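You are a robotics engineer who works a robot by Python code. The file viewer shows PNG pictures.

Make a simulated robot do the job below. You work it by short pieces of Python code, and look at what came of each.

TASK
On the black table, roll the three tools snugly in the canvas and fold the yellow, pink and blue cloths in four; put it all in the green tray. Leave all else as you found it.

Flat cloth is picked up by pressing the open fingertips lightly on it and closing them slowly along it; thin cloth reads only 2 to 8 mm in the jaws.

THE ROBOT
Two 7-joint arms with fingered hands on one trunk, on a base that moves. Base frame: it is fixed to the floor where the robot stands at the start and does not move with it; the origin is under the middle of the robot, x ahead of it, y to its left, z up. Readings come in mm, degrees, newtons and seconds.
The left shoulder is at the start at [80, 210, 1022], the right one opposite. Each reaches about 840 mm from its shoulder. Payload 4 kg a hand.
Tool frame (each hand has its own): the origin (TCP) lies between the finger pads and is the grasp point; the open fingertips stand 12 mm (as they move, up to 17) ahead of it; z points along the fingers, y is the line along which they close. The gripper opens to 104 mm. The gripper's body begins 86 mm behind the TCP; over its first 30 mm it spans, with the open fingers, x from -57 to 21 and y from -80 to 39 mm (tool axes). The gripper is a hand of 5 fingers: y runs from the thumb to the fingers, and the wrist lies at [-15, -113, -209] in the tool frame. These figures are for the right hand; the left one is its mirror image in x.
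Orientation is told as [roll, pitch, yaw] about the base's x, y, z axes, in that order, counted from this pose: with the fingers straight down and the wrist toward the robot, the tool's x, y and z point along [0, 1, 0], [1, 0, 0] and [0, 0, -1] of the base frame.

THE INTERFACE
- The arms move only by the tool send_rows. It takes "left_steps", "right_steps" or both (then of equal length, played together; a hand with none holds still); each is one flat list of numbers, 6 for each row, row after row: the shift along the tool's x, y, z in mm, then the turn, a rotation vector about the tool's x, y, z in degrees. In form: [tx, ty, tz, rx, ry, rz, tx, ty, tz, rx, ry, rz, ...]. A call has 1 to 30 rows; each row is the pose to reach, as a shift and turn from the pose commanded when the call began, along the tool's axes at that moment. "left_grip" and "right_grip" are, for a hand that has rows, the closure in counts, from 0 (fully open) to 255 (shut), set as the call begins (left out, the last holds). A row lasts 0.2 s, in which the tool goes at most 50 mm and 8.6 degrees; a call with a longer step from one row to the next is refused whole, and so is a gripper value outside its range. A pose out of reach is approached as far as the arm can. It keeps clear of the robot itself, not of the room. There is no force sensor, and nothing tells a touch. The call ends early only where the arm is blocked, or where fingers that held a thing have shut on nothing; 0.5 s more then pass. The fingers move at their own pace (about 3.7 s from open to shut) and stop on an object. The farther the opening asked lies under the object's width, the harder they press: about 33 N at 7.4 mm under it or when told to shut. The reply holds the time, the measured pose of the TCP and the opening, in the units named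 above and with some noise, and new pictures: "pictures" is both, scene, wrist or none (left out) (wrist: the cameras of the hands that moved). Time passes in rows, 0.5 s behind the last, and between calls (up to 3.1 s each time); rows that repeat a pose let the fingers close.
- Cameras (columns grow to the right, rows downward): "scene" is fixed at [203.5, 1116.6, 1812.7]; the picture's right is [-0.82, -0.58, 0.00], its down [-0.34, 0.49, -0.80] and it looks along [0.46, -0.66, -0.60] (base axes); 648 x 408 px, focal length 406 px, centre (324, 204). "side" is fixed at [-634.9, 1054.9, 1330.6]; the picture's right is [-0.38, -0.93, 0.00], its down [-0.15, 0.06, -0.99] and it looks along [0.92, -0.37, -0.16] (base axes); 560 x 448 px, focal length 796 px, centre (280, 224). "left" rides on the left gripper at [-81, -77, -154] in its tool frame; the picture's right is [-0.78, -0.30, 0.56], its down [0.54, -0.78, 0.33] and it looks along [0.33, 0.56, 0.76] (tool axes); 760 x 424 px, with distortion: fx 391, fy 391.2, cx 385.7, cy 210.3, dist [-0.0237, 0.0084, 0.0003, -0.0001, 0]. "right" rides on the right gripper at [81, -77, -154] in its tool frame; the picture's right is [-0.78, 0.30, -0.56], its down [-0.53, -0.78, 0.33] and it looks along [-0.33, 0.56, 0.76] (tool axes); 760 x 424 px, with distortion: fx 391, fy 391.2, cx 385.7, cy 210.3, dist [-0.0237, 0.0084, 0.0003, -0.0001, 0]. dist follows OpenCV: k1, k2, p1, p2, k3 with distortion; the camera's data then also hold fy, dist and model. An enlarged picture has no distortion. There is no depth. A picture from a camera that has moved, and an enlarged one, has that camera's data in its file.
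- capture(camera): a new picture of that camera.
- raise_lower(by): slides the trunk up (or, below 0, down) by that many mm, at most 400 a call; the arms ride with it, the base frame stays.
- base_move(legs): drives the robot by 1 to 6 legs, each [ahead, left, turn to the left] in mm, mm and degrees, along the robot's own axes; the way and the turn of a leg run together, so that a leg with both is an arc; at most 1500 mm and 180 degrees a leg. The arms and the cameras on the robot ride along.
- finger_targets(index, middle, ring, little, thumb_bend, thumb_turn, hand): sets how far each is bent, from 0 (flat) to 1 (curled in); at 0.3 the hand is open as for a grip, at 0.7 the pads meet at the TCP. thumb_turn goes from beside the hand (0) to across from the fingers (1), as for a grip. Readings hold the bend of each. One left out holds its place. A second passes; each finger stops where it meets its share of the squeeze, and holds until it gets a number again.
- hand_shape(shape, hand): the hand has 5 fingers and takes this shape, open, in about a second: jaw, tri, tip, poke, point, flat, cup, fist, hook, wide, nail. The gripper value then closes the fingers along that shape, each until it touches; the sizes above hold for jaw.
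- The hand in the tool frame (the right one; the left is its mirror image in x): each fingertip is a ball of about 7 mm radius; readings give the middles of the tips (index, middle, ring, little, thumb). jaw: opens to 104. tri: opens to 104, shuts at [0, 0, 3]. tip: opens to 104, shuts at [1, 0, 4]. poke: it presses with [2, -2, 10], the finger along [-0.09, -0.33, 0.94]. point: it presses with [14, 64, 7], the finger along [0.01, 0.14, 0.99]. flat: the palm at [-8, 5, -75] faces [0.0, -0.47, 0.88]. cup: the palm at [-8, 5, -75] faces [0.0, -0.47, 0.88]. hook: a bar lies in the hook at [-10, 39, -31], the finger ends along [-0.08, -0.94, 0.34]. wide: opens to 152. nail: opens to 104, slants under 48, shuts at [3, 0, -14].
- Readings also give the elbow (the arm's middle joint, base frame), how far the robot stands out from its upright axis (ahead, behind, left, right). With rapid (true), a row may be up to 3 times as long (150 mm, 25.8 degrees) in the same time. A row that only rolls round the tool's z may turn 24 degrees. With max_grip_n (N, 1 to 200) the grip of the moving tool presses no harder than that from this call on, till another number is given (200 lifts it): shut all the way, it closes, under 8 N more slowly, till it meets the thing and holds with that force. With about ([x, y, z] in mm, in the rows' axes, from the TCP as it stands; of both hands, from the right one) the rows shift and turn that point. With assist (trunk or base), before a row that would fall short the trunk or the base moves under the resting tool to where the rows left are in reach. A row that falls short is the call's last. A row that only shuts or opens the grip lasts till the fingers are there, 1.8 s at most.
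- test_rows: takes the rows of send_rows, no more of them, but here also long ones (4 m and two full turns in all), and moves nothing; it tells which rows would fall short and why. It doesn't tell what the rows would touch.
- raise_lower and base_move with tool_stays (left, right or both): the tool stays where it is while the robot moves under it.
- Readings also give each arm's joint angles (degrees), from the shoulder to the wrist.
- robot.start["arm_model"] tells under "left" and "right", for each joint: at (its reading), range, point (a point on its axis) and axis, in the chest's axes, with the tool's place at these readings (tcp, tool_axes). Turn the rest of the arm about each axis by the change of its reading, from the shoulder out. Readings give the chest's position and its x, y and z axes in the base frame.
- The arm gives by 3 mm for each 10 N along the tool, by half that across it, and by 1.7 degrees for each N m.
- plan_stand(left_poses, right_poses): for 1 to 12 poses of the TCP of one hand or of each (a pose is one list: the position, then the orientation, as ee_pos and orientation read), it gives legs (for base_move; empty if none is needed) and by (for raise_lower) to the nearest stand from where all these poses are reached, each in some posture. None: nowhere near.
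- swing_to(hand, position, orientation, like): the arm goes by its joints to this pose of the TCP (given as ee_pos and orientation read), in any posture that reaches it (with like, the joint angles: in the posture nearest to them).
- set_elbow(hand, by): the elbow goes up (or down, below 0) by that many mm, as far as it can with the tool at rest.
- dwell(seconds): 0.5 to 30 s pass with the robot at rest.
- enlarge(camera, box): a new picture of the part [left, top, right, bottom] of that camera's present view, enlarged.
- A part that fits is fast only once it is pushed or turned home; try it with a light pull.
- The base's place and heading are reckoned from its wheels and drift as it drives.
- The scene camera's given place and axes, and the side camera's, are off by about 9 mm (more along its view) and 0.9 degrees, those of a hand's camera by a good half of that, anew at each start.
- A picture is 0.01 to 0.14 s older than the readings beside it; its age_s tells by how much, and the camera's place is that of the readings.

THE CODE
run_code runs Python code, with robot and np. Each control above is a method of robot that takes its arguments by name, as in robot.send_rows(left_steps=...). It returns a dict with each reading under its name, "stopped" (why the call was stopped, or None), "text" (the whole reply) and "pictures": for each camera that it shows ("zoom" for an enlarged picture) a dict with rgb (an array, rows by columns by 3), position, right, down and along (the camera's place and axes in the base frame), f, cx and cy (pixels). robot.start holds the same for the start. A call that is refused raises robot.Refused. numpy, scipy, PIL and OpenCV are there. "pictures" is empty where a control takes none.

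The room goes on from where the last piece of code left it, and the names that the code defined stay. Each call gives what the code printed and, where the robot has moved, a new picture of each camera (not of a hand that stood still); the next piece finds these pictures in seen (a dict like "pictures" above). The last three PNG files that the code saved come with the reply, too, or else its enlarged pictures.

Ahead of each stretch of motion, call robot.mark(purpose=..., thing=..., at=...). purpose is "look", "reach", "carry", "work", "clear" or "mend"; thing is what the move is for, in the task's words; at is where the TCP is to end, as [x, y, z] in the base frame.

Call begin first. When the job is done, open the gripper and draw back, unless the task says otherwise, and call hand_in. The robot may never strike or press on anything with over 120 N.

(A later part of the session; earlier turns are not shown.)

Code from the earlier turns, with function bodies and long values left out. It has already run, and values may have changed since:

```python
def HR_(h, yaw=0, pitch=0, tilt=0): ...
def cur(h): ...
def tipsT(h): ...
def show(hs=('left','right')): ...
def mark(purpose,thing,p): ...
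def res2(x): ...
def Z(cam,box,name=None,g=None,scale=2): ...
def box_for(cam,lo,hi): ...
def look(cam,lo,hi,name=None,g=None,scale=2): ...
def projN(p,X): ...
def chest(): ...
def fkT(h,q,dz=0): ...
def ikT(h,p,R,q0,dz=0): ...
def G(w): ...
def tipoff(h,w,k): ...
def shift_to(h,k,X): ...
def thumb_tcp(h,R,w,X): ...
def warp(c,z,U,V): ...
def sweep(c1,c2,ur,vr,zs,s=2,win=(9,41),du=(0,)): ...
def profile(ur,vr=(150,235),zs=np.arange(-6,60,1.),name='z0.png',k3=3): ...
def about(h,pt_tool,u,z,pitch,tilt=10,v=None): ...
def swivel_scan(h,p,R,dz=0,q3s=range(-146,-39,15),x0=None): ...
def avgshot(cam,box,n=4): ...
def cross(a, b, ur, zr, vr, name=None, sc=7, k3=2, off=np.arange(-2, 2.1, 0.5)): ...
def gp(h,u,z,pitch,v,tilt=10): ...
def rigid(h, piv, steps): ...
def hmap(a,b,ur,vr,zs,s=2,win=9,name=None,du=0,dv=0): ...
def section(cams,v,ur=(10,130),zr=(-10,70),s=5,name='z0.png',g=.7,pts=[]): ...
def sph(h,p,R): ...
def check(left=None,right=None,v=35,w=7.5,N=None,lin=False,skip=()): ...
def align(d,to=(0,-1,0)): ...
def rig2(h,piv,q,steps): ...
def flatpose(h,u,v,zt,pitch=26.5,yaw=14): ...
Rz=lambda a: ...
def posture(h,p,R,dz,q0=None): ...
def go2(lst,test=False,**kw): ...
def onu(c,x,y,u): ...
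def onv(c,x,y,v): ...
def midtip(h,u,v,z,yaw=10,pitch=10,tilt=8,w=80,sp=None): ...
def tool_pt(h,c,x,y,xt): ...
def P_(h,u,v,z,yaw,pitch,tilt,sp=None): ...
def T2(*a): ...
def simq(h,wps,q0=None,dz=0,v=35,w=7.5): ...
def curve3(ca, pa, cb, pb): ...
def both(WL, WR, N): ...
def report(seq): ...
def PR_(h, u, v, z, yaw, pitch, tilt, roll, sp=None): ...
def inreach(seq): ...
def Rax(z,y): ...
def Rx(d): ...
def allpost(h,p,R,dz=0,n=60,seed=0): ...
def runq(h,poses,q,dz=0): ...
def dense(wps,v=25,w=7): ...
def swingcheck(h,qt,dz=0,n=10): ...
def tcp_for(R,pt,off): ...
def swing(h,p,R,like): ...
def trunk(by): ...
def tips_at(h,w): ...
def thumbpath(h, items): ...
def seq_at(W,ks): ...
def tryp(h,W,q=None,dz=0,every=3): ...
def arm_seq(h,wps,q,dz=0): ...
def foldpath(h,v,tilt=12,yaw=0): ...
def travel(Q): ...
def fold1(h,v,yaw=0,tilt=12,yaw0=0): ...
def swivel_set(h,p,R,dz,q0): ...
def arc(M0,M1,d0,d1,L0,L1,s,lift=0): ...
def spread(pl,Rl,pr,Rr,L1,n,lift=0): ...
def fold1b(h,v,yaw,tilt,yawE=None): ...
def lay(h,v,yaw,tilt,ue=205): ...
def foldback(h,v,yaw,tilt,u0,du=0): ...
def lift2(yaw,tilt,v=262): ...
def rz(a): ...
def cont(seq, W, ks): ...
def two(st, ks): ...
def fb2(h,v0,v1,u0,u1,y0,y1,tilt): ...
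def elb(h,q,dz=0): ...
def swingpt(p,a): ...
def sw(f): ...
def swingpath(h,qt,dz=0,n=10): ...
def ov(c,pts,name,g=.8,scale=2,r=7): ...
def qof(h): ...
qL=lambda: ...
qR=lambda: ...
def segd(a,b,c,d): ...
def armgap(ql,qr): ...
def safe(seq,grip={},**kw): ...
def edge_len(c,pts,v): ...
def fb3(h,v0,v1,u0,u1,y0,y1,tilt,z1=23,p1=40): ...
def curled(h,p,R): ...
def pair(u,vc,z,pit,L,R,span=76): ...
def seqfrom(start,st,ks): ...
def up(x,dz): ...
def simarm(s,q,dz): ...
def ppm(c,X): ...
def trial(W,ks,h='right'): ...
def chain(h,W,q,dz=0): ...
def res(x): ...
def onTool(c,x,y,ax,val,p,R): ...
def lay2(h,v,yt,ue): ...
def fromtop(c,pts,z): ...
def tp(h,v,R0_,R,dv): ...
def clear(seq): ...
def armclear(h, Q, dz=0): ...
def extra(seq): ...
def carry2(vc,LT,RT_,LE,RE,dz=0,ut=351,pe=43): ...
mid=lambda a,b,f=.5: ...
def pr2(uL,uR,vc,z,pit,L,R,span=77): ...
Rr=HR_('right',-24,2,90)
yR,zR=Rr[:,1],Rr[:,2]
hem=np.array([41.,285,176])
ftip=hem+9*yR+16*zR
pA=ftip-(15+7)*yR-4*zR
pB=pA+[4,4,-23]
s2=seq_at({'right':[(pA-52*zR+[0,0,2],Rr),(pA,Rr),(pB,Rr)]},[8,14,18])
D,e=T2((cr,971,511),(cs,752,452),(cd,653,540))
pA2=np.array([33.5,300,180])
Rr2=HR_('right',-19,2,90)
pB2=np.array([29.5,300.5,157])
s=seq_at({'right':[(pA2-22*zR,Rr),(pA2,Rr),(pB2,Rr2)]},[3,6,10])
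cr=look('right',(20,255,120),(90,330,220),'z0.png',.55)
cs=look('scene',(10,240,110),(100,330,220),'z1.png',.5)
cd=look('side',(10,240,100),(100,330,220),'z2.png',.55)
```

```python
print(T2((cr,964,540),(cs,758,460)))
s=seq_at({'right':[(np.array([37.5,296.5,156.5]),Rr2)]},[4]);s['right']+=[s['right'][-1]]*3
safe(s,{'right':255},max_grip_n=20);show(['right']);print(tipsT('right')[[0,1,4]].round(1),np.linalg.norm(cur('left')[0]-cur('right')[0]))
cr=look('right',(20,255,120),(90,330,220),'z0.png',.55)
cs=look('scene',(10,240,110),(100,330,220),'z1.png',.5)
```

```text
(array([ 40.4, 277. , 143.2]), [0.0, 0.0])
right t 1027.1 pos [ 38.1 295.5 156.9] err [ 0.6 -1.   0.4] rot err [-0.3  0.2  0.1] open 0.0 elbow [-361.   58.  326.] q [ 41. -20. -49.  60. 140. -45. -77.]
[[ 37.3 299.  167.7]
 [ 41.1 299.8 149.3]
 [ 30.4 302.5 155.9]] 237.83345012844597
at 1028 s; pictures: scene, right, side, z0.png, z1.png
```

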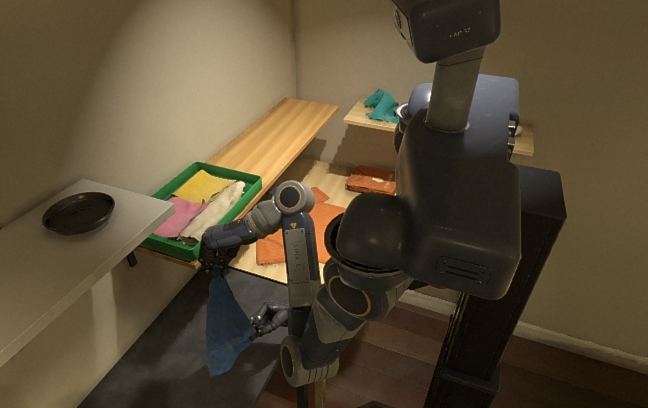

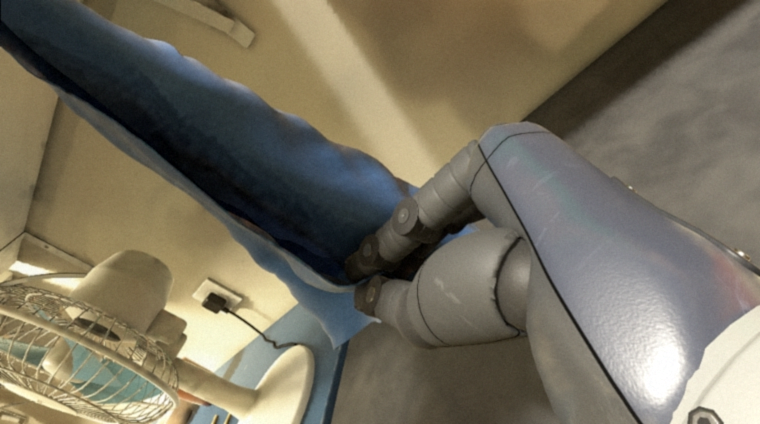

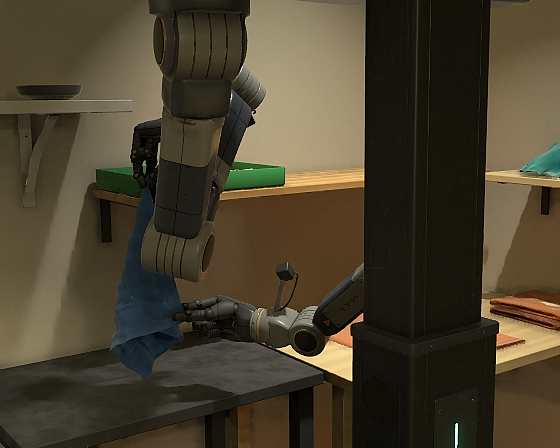

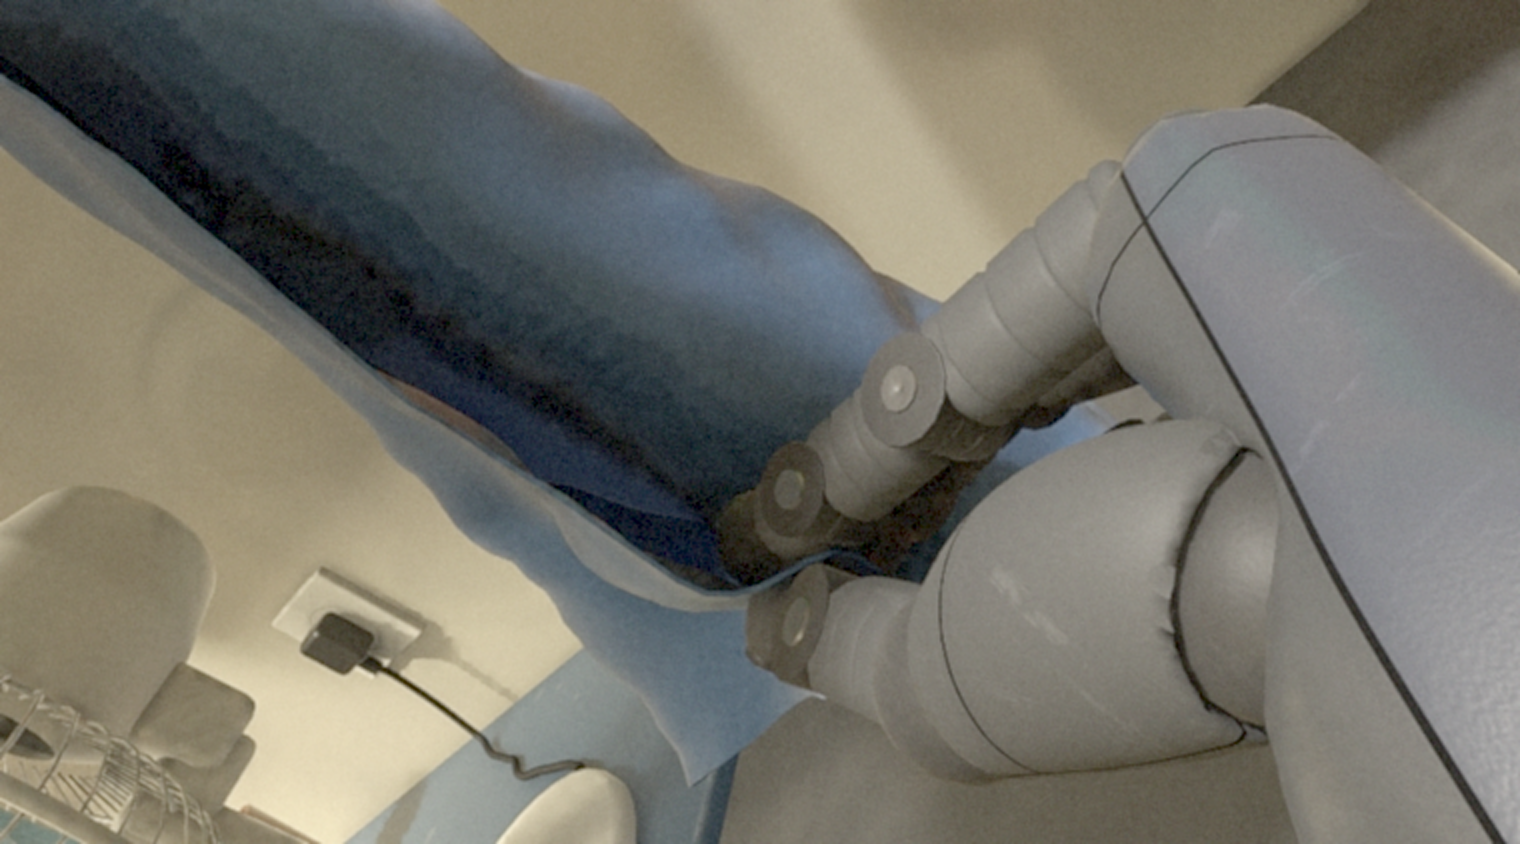

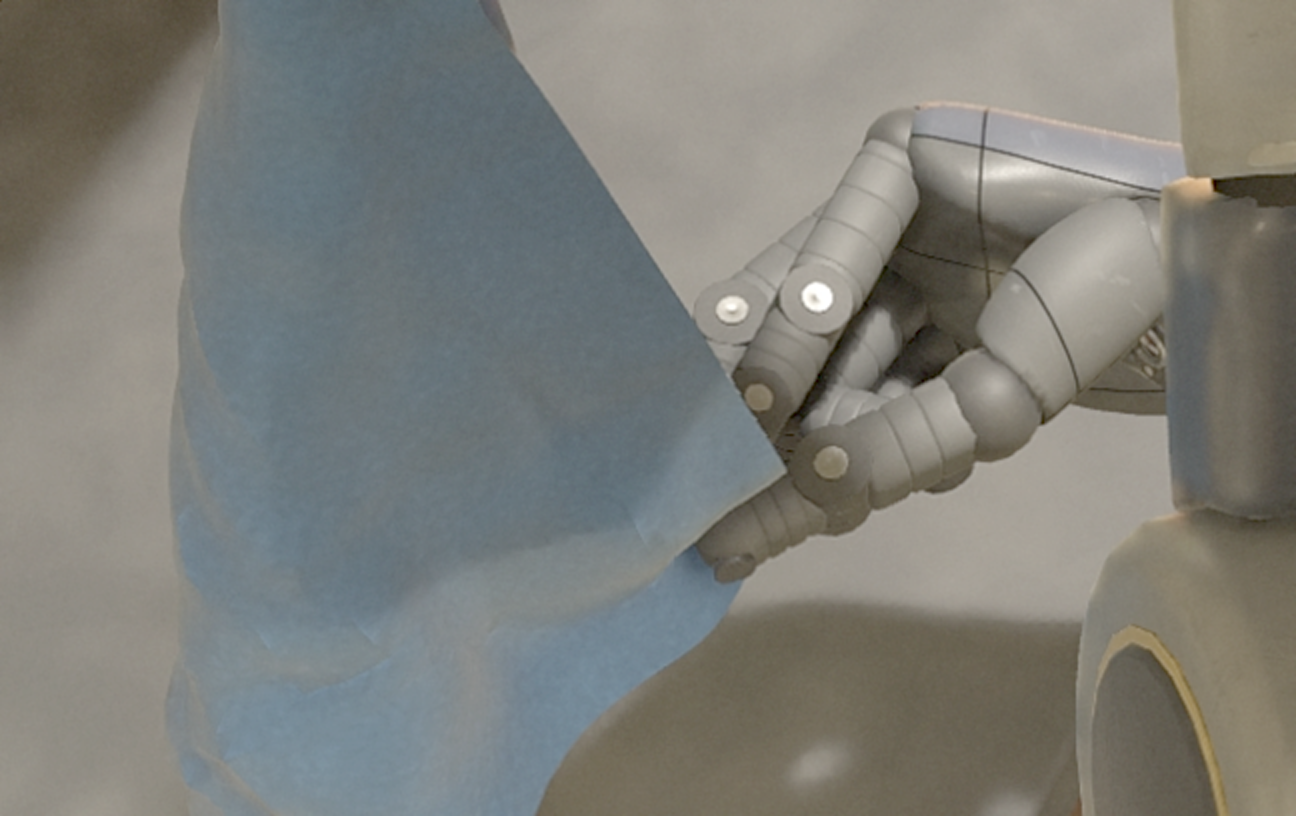

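```python
o=[((78,352,375,-22,18,-4),(36,235,185,-10,4,78)),((66,372,345,-20,16,10),(40,172,240,-2,8,56)),((55,360,295,-20,12,26),(52,135,305,-4,12,26)),
   ((50,305,240,-20,8,42),(68,112,358,-12,14,-6)),((56,212,196,-20,6,58),(80,100,388,-22,12,-38))]
st=[(P_('left',*a),P_('right',*b)) for a,b in o]
s=two(st,[5,10,15,21,28]);report(s);print(inreach(s));q=simarm(s,{'left':qL(),'right':qR()},0)
for h,q0 in(('left',qL()),('right',qR())):
    m=runq(h,s[h],q0,0);print(h,[x[4:].round().tolist() for x in m[4][::3]])
chain('left',[st[-1][0],P_('left',45,260,205,-14,6,70),P_('left',60,230,160,-8,3,86),P_('left',85,135,155,-8,2,90)],q['left'])
```

```text
rows 28 span 223 236 {'hands': (75, 20, (0, 0))}
True
   left (2, np.float64(0.0), 132, 5) [-10. -24.  -9.  99.  43. -10.  15.] [-404.  438.  336.]
   right (2, np.float64(0.0), 131, 20) [ -55.   32.   11.   95.  -77. -113.   16.] [-185.  114.  339.]
left [[-49.0, -113.0, 34.0], [-44.0, -105.0, 35.0], [-36.0, -93.0, 34.0], [-22.0, -78.0, 31.0], [-7.0, -63.0, 27.0], [9.0, -51.0, 22.0], [19.0, -41.0, 20.0], [28.0, -31.0, 18.0], [35.0, -21.0, 16.0], [43.0, -10.0, 15.0]]
right [[135.0, -43.0, -73.0], [115.0, -39.0, -54.0], [88.0, -40.0, -33.0], [63.0, -48.0, -15.0], [28.0, -52.0, 5.0], [-6.0, -67.0, 25.0], [-29.0, -92.0, 37.0], [-39.0, -113.0, 37.0], [-61.0, -113.0, 21.0], [-77.0, -113.0, 16.0]]
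   (40, np.float64(0.1), 159, 38) [ -6. -24.   6.  93. 100. -37. -36.] [-407.  423.  337.]
   (45, np.float64(0.0), 164, 10) [ -3. -10.   4.  65. 118. -55. -48.] [-338.  414.  311.]
   (18, np.float64(0.0), 198, 8) [-10.  -1. -13.  53. 146. -44. -65.] [-288.  420.  303.]
at 1028 s; pictures: scene, side
```

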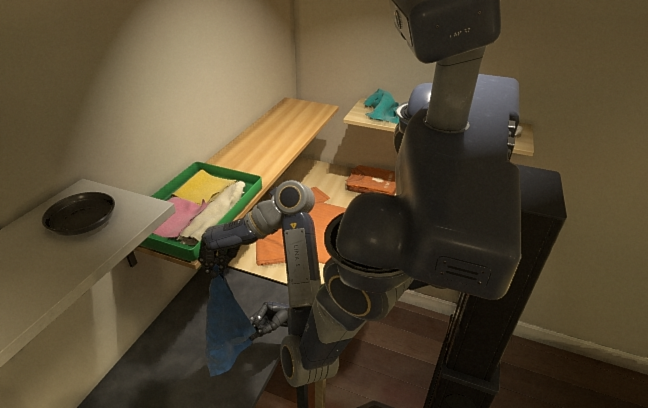

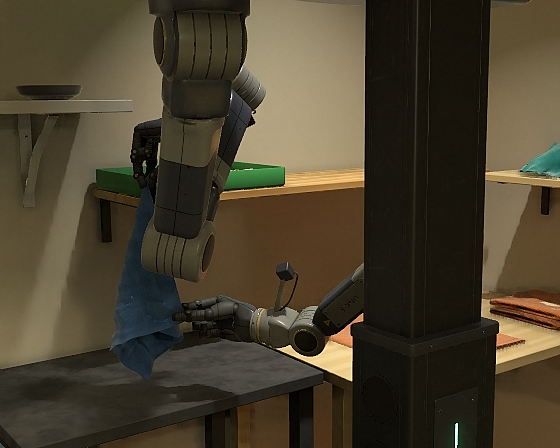

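```python
o=[((78,348,375,-22,18,-4),(36,232,185,-10,4,78)),((66,362,345,-20,16,10),(40,162,240,-2,8,56)),((55,342,295,-20,12,26),(52,116,305,-4,12,26)),
   ((50,280,240,-20,8,42),(68,86,358,-12,14,-4)),((56,182,196,-20,6,58),(80,70,388,-24,12,-34))]
st=[(P_('left',*a),P_('right',*b)) for a,b in o]
s_all=two(st,[5,10,15,21,28]);report(s_all);print(inreach(s_all));q=simarm(s_all,{'left':qL(),'right':qR()},0)
mark('work','blue cloth: hand it over to the right hand',st[-1][1][0])
safe({h:s_all[h][:15] for h in s_all});show()
cs=look('scene',(0,90,20),(120,380,330),'z0.png',.55)
cd=look('side',(0,90,20),(120,380,330),'z1.png',.6)
cl=Z('left',(280,150,700,424),'z2.png',.6)
```

```text
rows 28 span 224 236 {'hands': (81, 20, (0, 0))}
True
   left (2, np.float64(0.0), 139, 5) [ -2. -23. -20.  98.  22.  -9.  33.] [-399.  422.  333.]
   right (2, np.float64(0.0), 131, 18) [ -49.   29.    9.  102.  -73. -113.   15.] [-182.   93.  331.]
left t 1031.3 pos [ 55.8 341.6 295.1] err [ 0.8 -0.4  0.1] rot err [-0.4  0.2 -0.1] open 0.0 elbow [-396.  405.  331.] q [  5. -22. -11. 131.  -2. -55.  29.]
right t 1031.3 pos [ 52.5 115.  305.1] err [ 0.5 -1.   0.1] rot err [ 0.  0. -0.] open 0.0 elbow [-370.   -6.  321.] q [  2. -17.  -9. 130.  11. -60.  16.]
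at 1032 s; pictures: scene, right, left, side, z0.png, z1.png, z2.png
```

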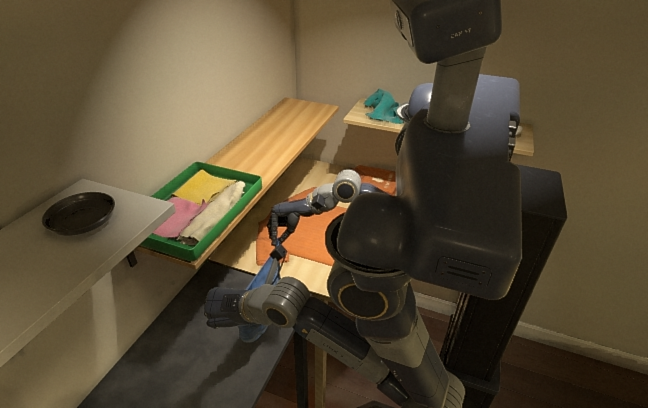

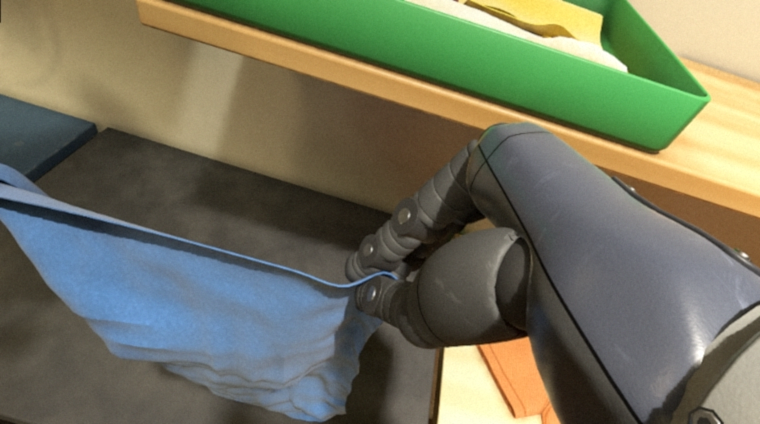

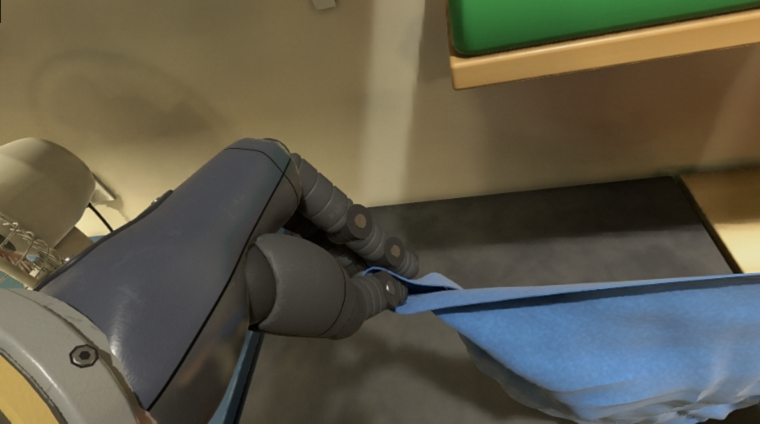

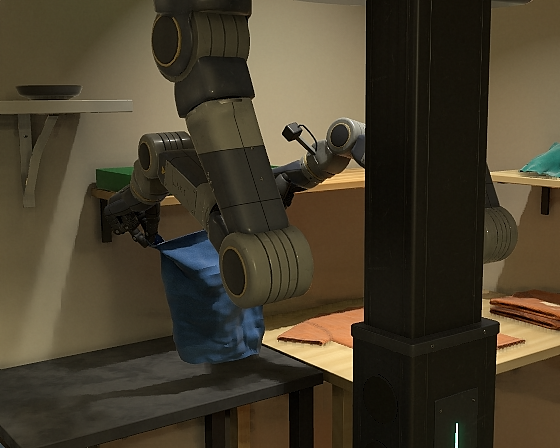

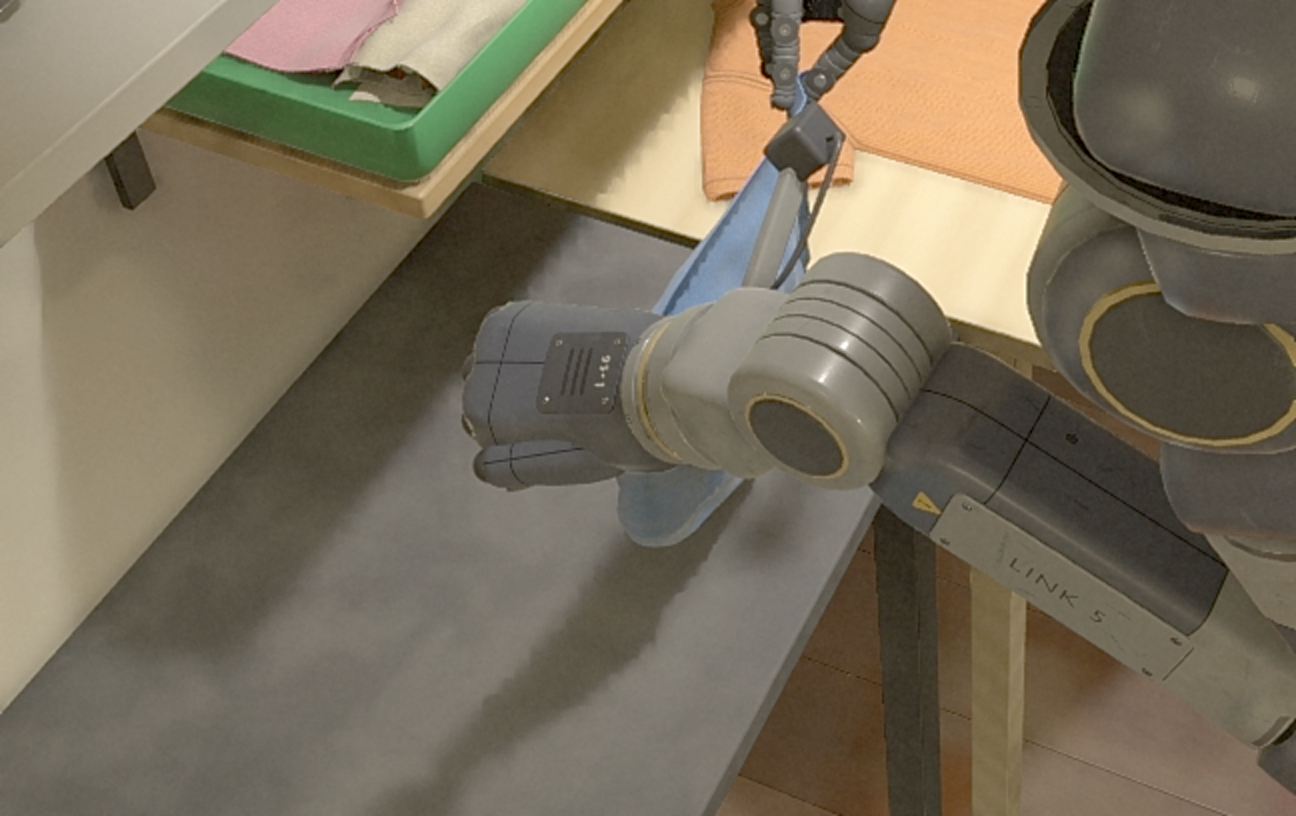

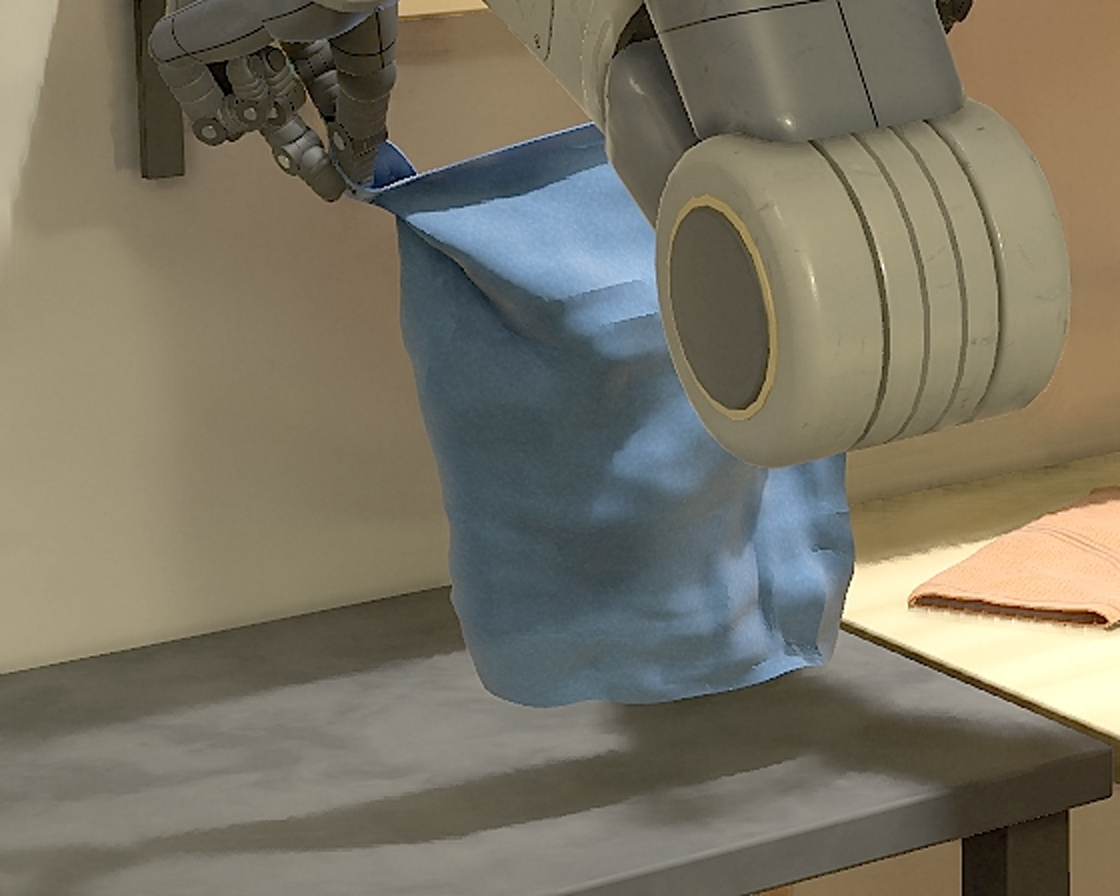

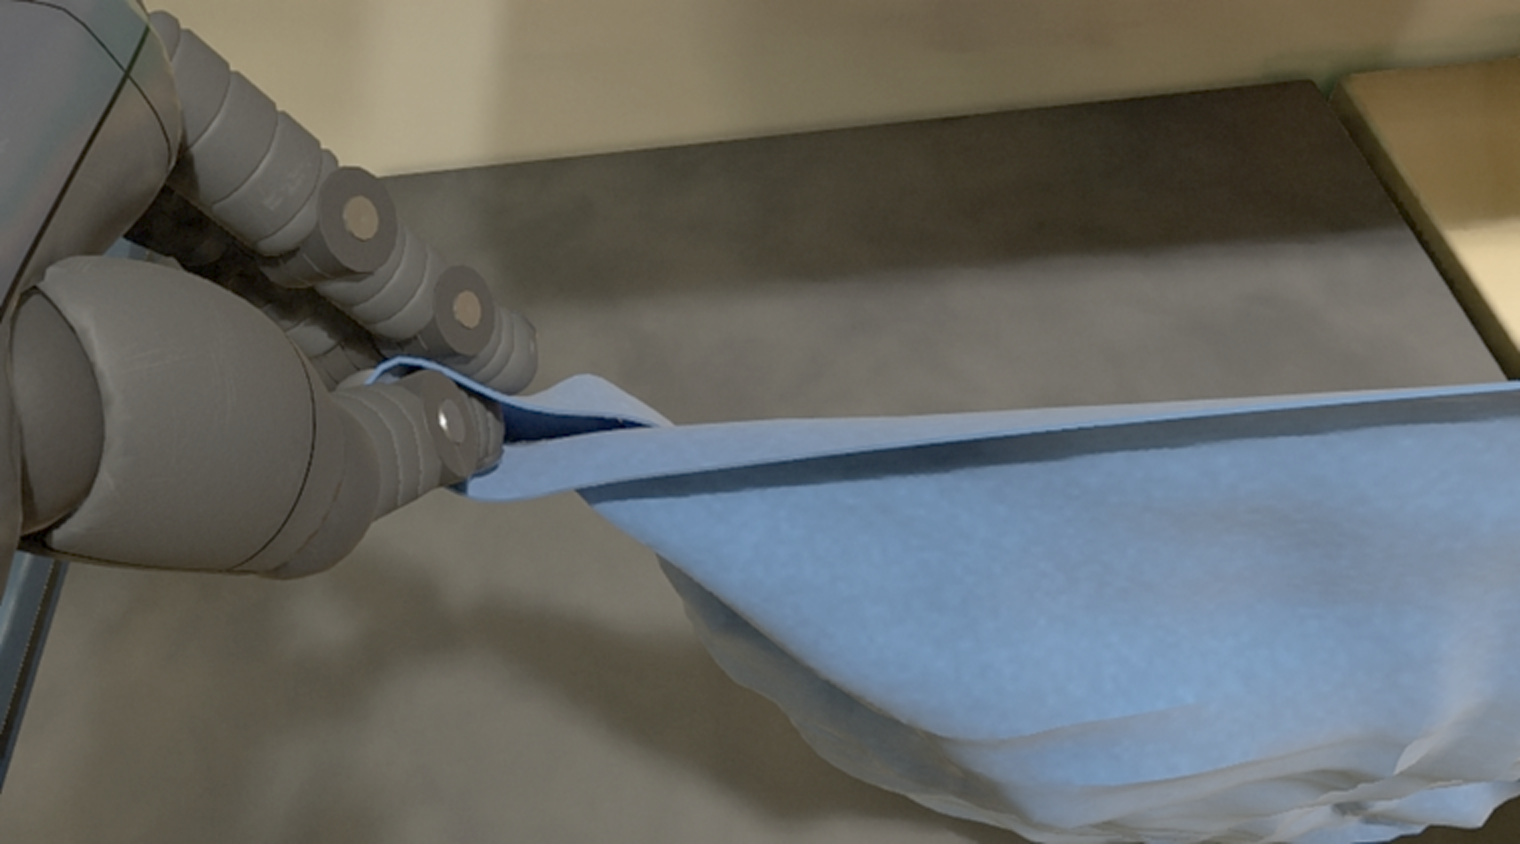

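```python
safe({h:s_all[h][15:] for h in s_all});show()
cs=look('scene',(0,20,20),(140,240,330),'z0.png',.55)
cd=look('side',(0,20,20),(140,240,330),'z1.png',.6)
cl=Z('left',(280,100,760,424),'z2.png',.6)
```

```text
left t 1036.6 pos [ 55.6 181.  196.9] err [-0.4 -1.   0.9] rot err [-0.1  0.1 -0. ] open 0.0 elbow [-400.  421.  334.] q [ -1. -23. -21.  98.  22.  -9.  33.]
right t 1036.6 pos [ 79.6  69.2 388.2] err [-0.4 -0.8  0.2] rot err [ 0.1  0.2 -0. ] open 0.0 elbow [-173.   84.  330.] q [ -44.   29.    2.  102.  -71. -115.   16.]
at 1038 s; pictures: scene, right, left, side, z0.png, z1.png, z2.png
```

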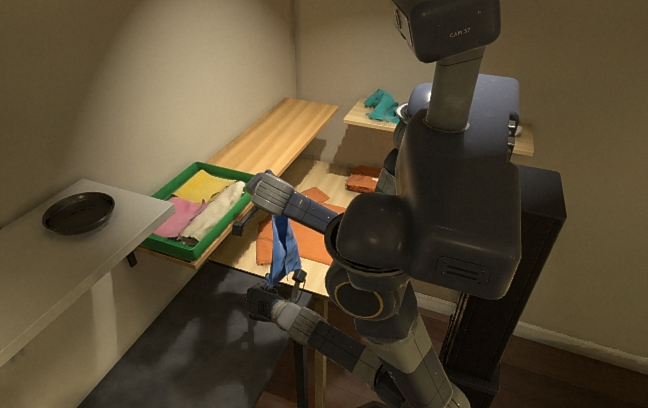

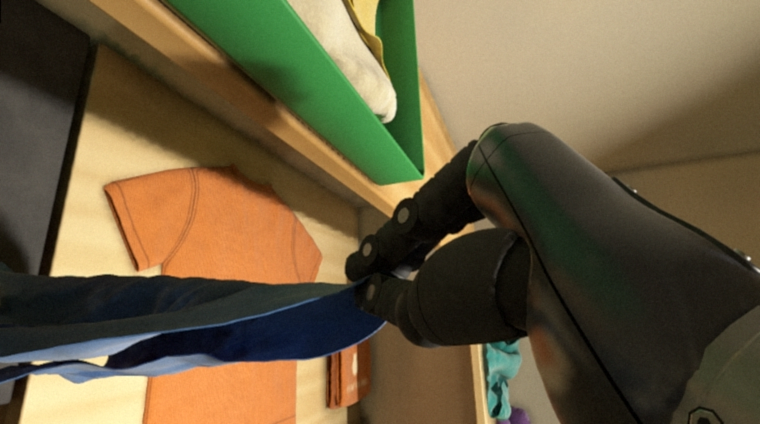

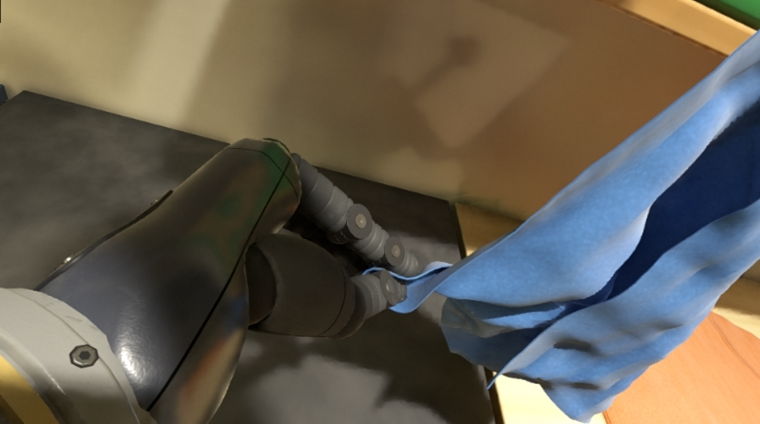

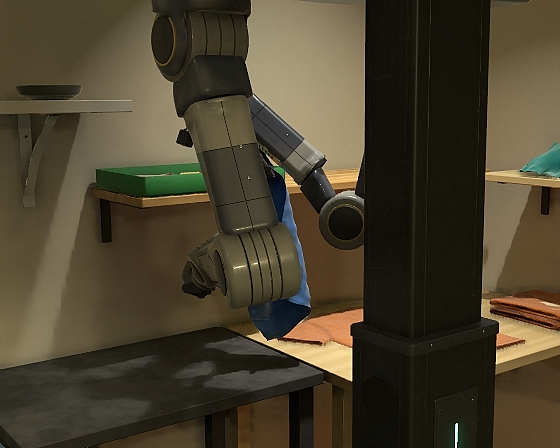

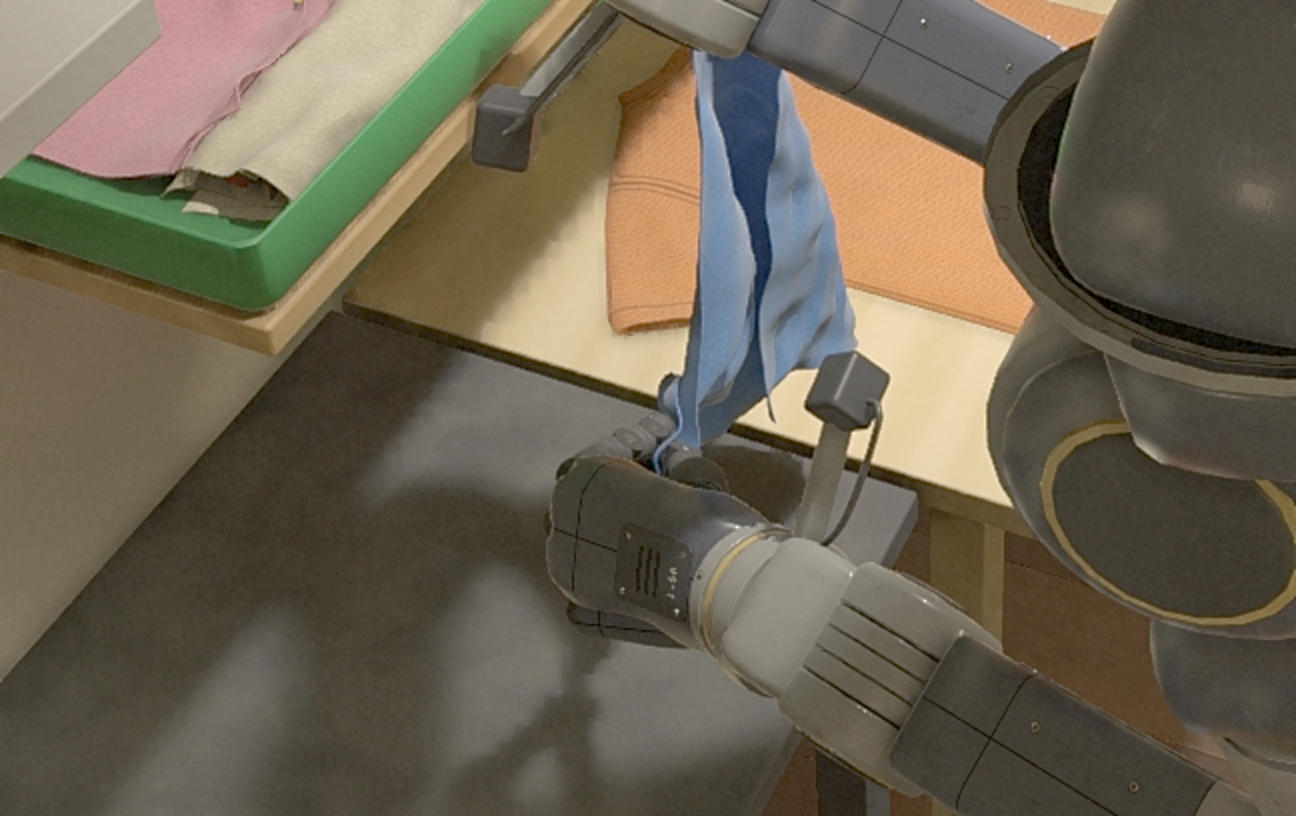

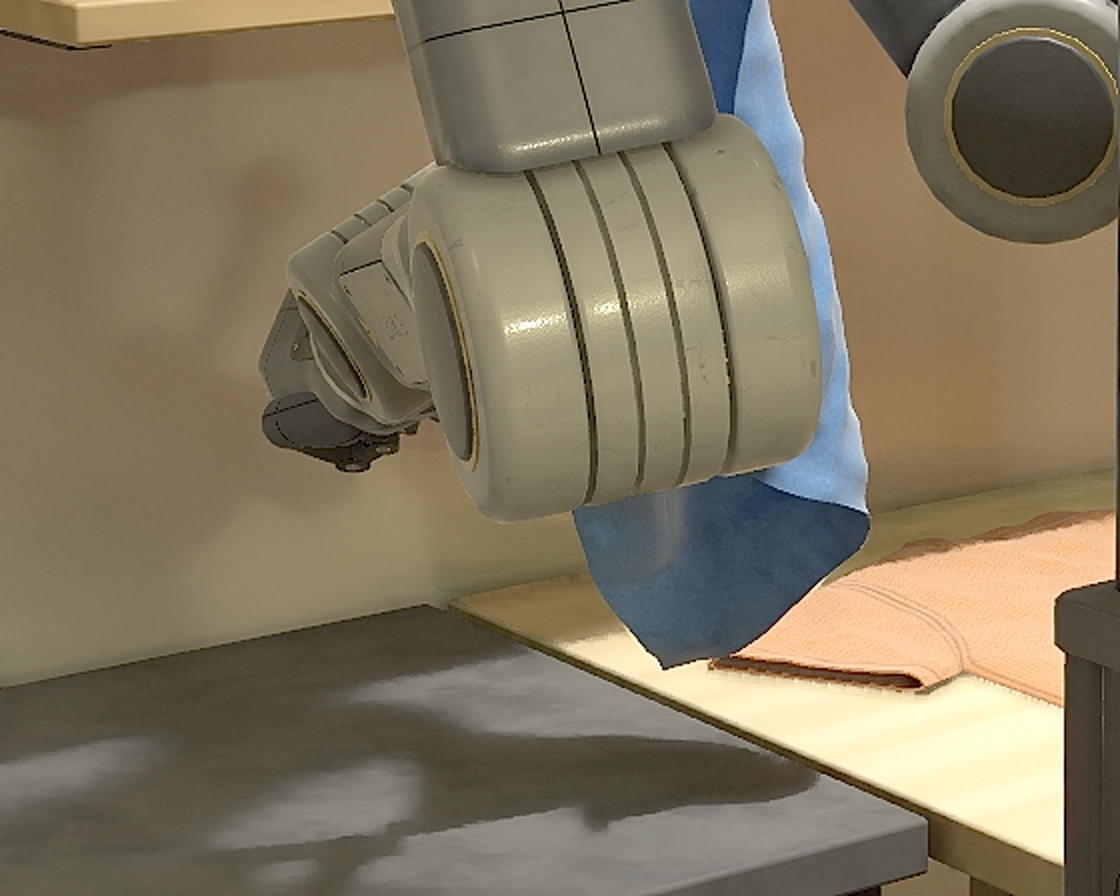

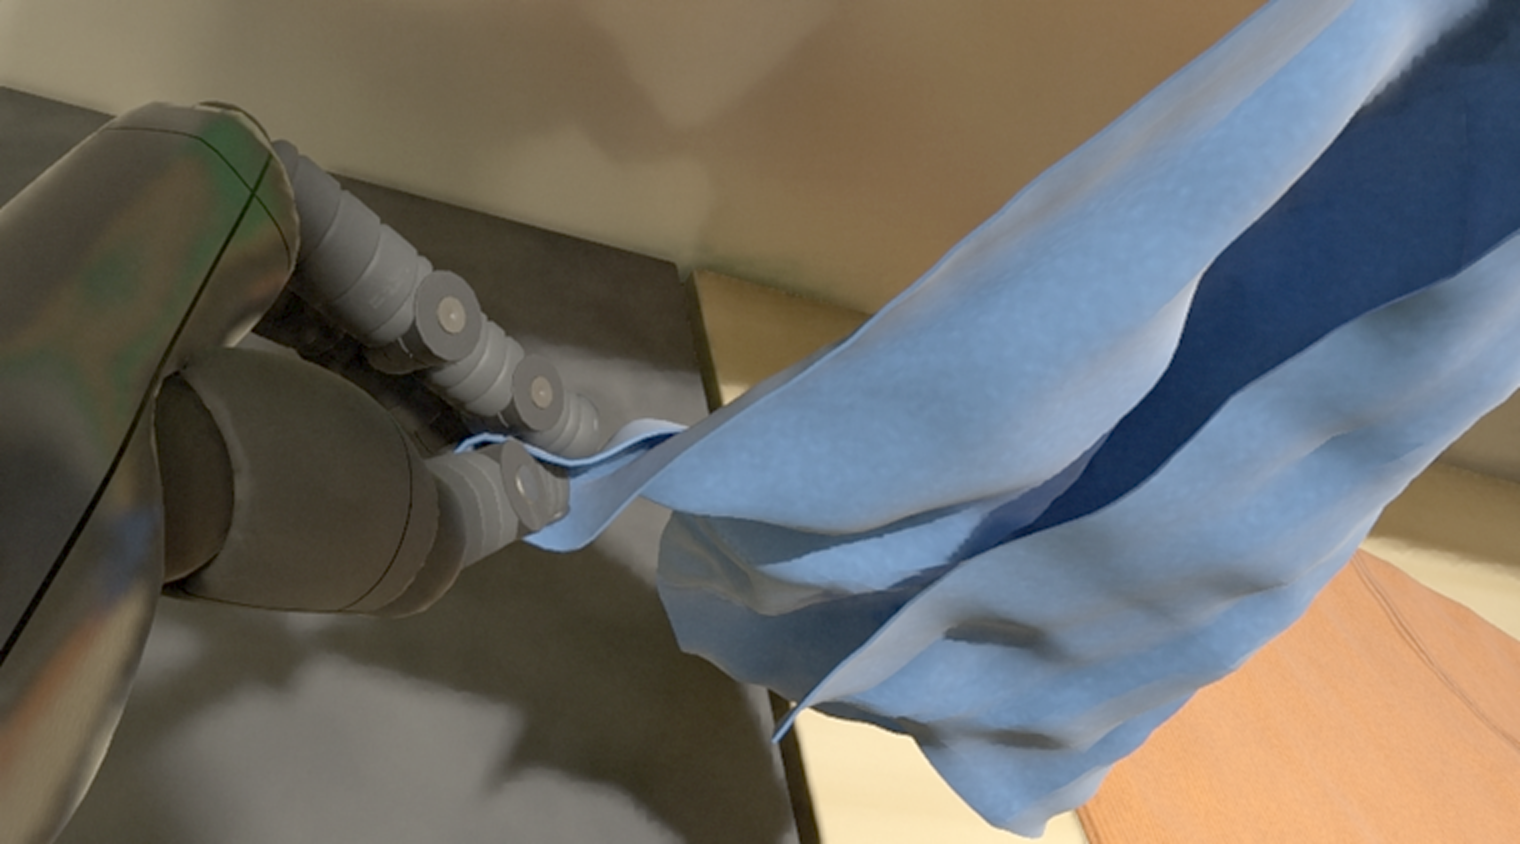

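```python
p0,R=cur('left')
W=[(p0-2*R[:,2],HR_('left',-18,6,58)),P_('left',52,198,203,-9,7,58),P_('left',50,225,196,-2,7,66),P_('left',50,240,178,-4,5,78)]
s=trial(W,[4,7,10,13],'left')
mark('clear','blue cloth: let its twisted corner fall free',W[-1][0])
safe(s,{'left':G(34)},max_grip_n=20);show(['left'])
cs=look('scene',(0,20,20),(140,200,300),'z0.png',.55)
cd=look('side',(0,20,20),(140,200,300),'z1.png',.6)
cl=Z('left',(280,100,760,424),'z2.png',.6)
```

```text
(43, np.float64(0.0), 166, 25) [[-10.0, -22.0, -14.0, 98.0, 27.0, -9.0, 31.0], [-45.0, -22.0, 17.0, 99.0, 56.0, -12.0, 11.0], [-40.0, -20.0, 26.0, 90.0, 100.0, -34.0, -31.0], [-33.0, -16.0, 27.0, 76.0, 116.0, -47.0, -44.0]]
rows 13 span 224 272 {}
max step 11.0
left t 1041.9 pos [ 49.9 238.7 178.7] err [-0.1 -1.3  0.7] rot err [-0.1  0.2  0.1] open 35.8 elbow [-357.  449.  318.] q [-27. -15.  22.  77. 114. -48. -42.]
at 1043 s; pictures: scene, left, side, z0.png, z1.png, z2.png
```

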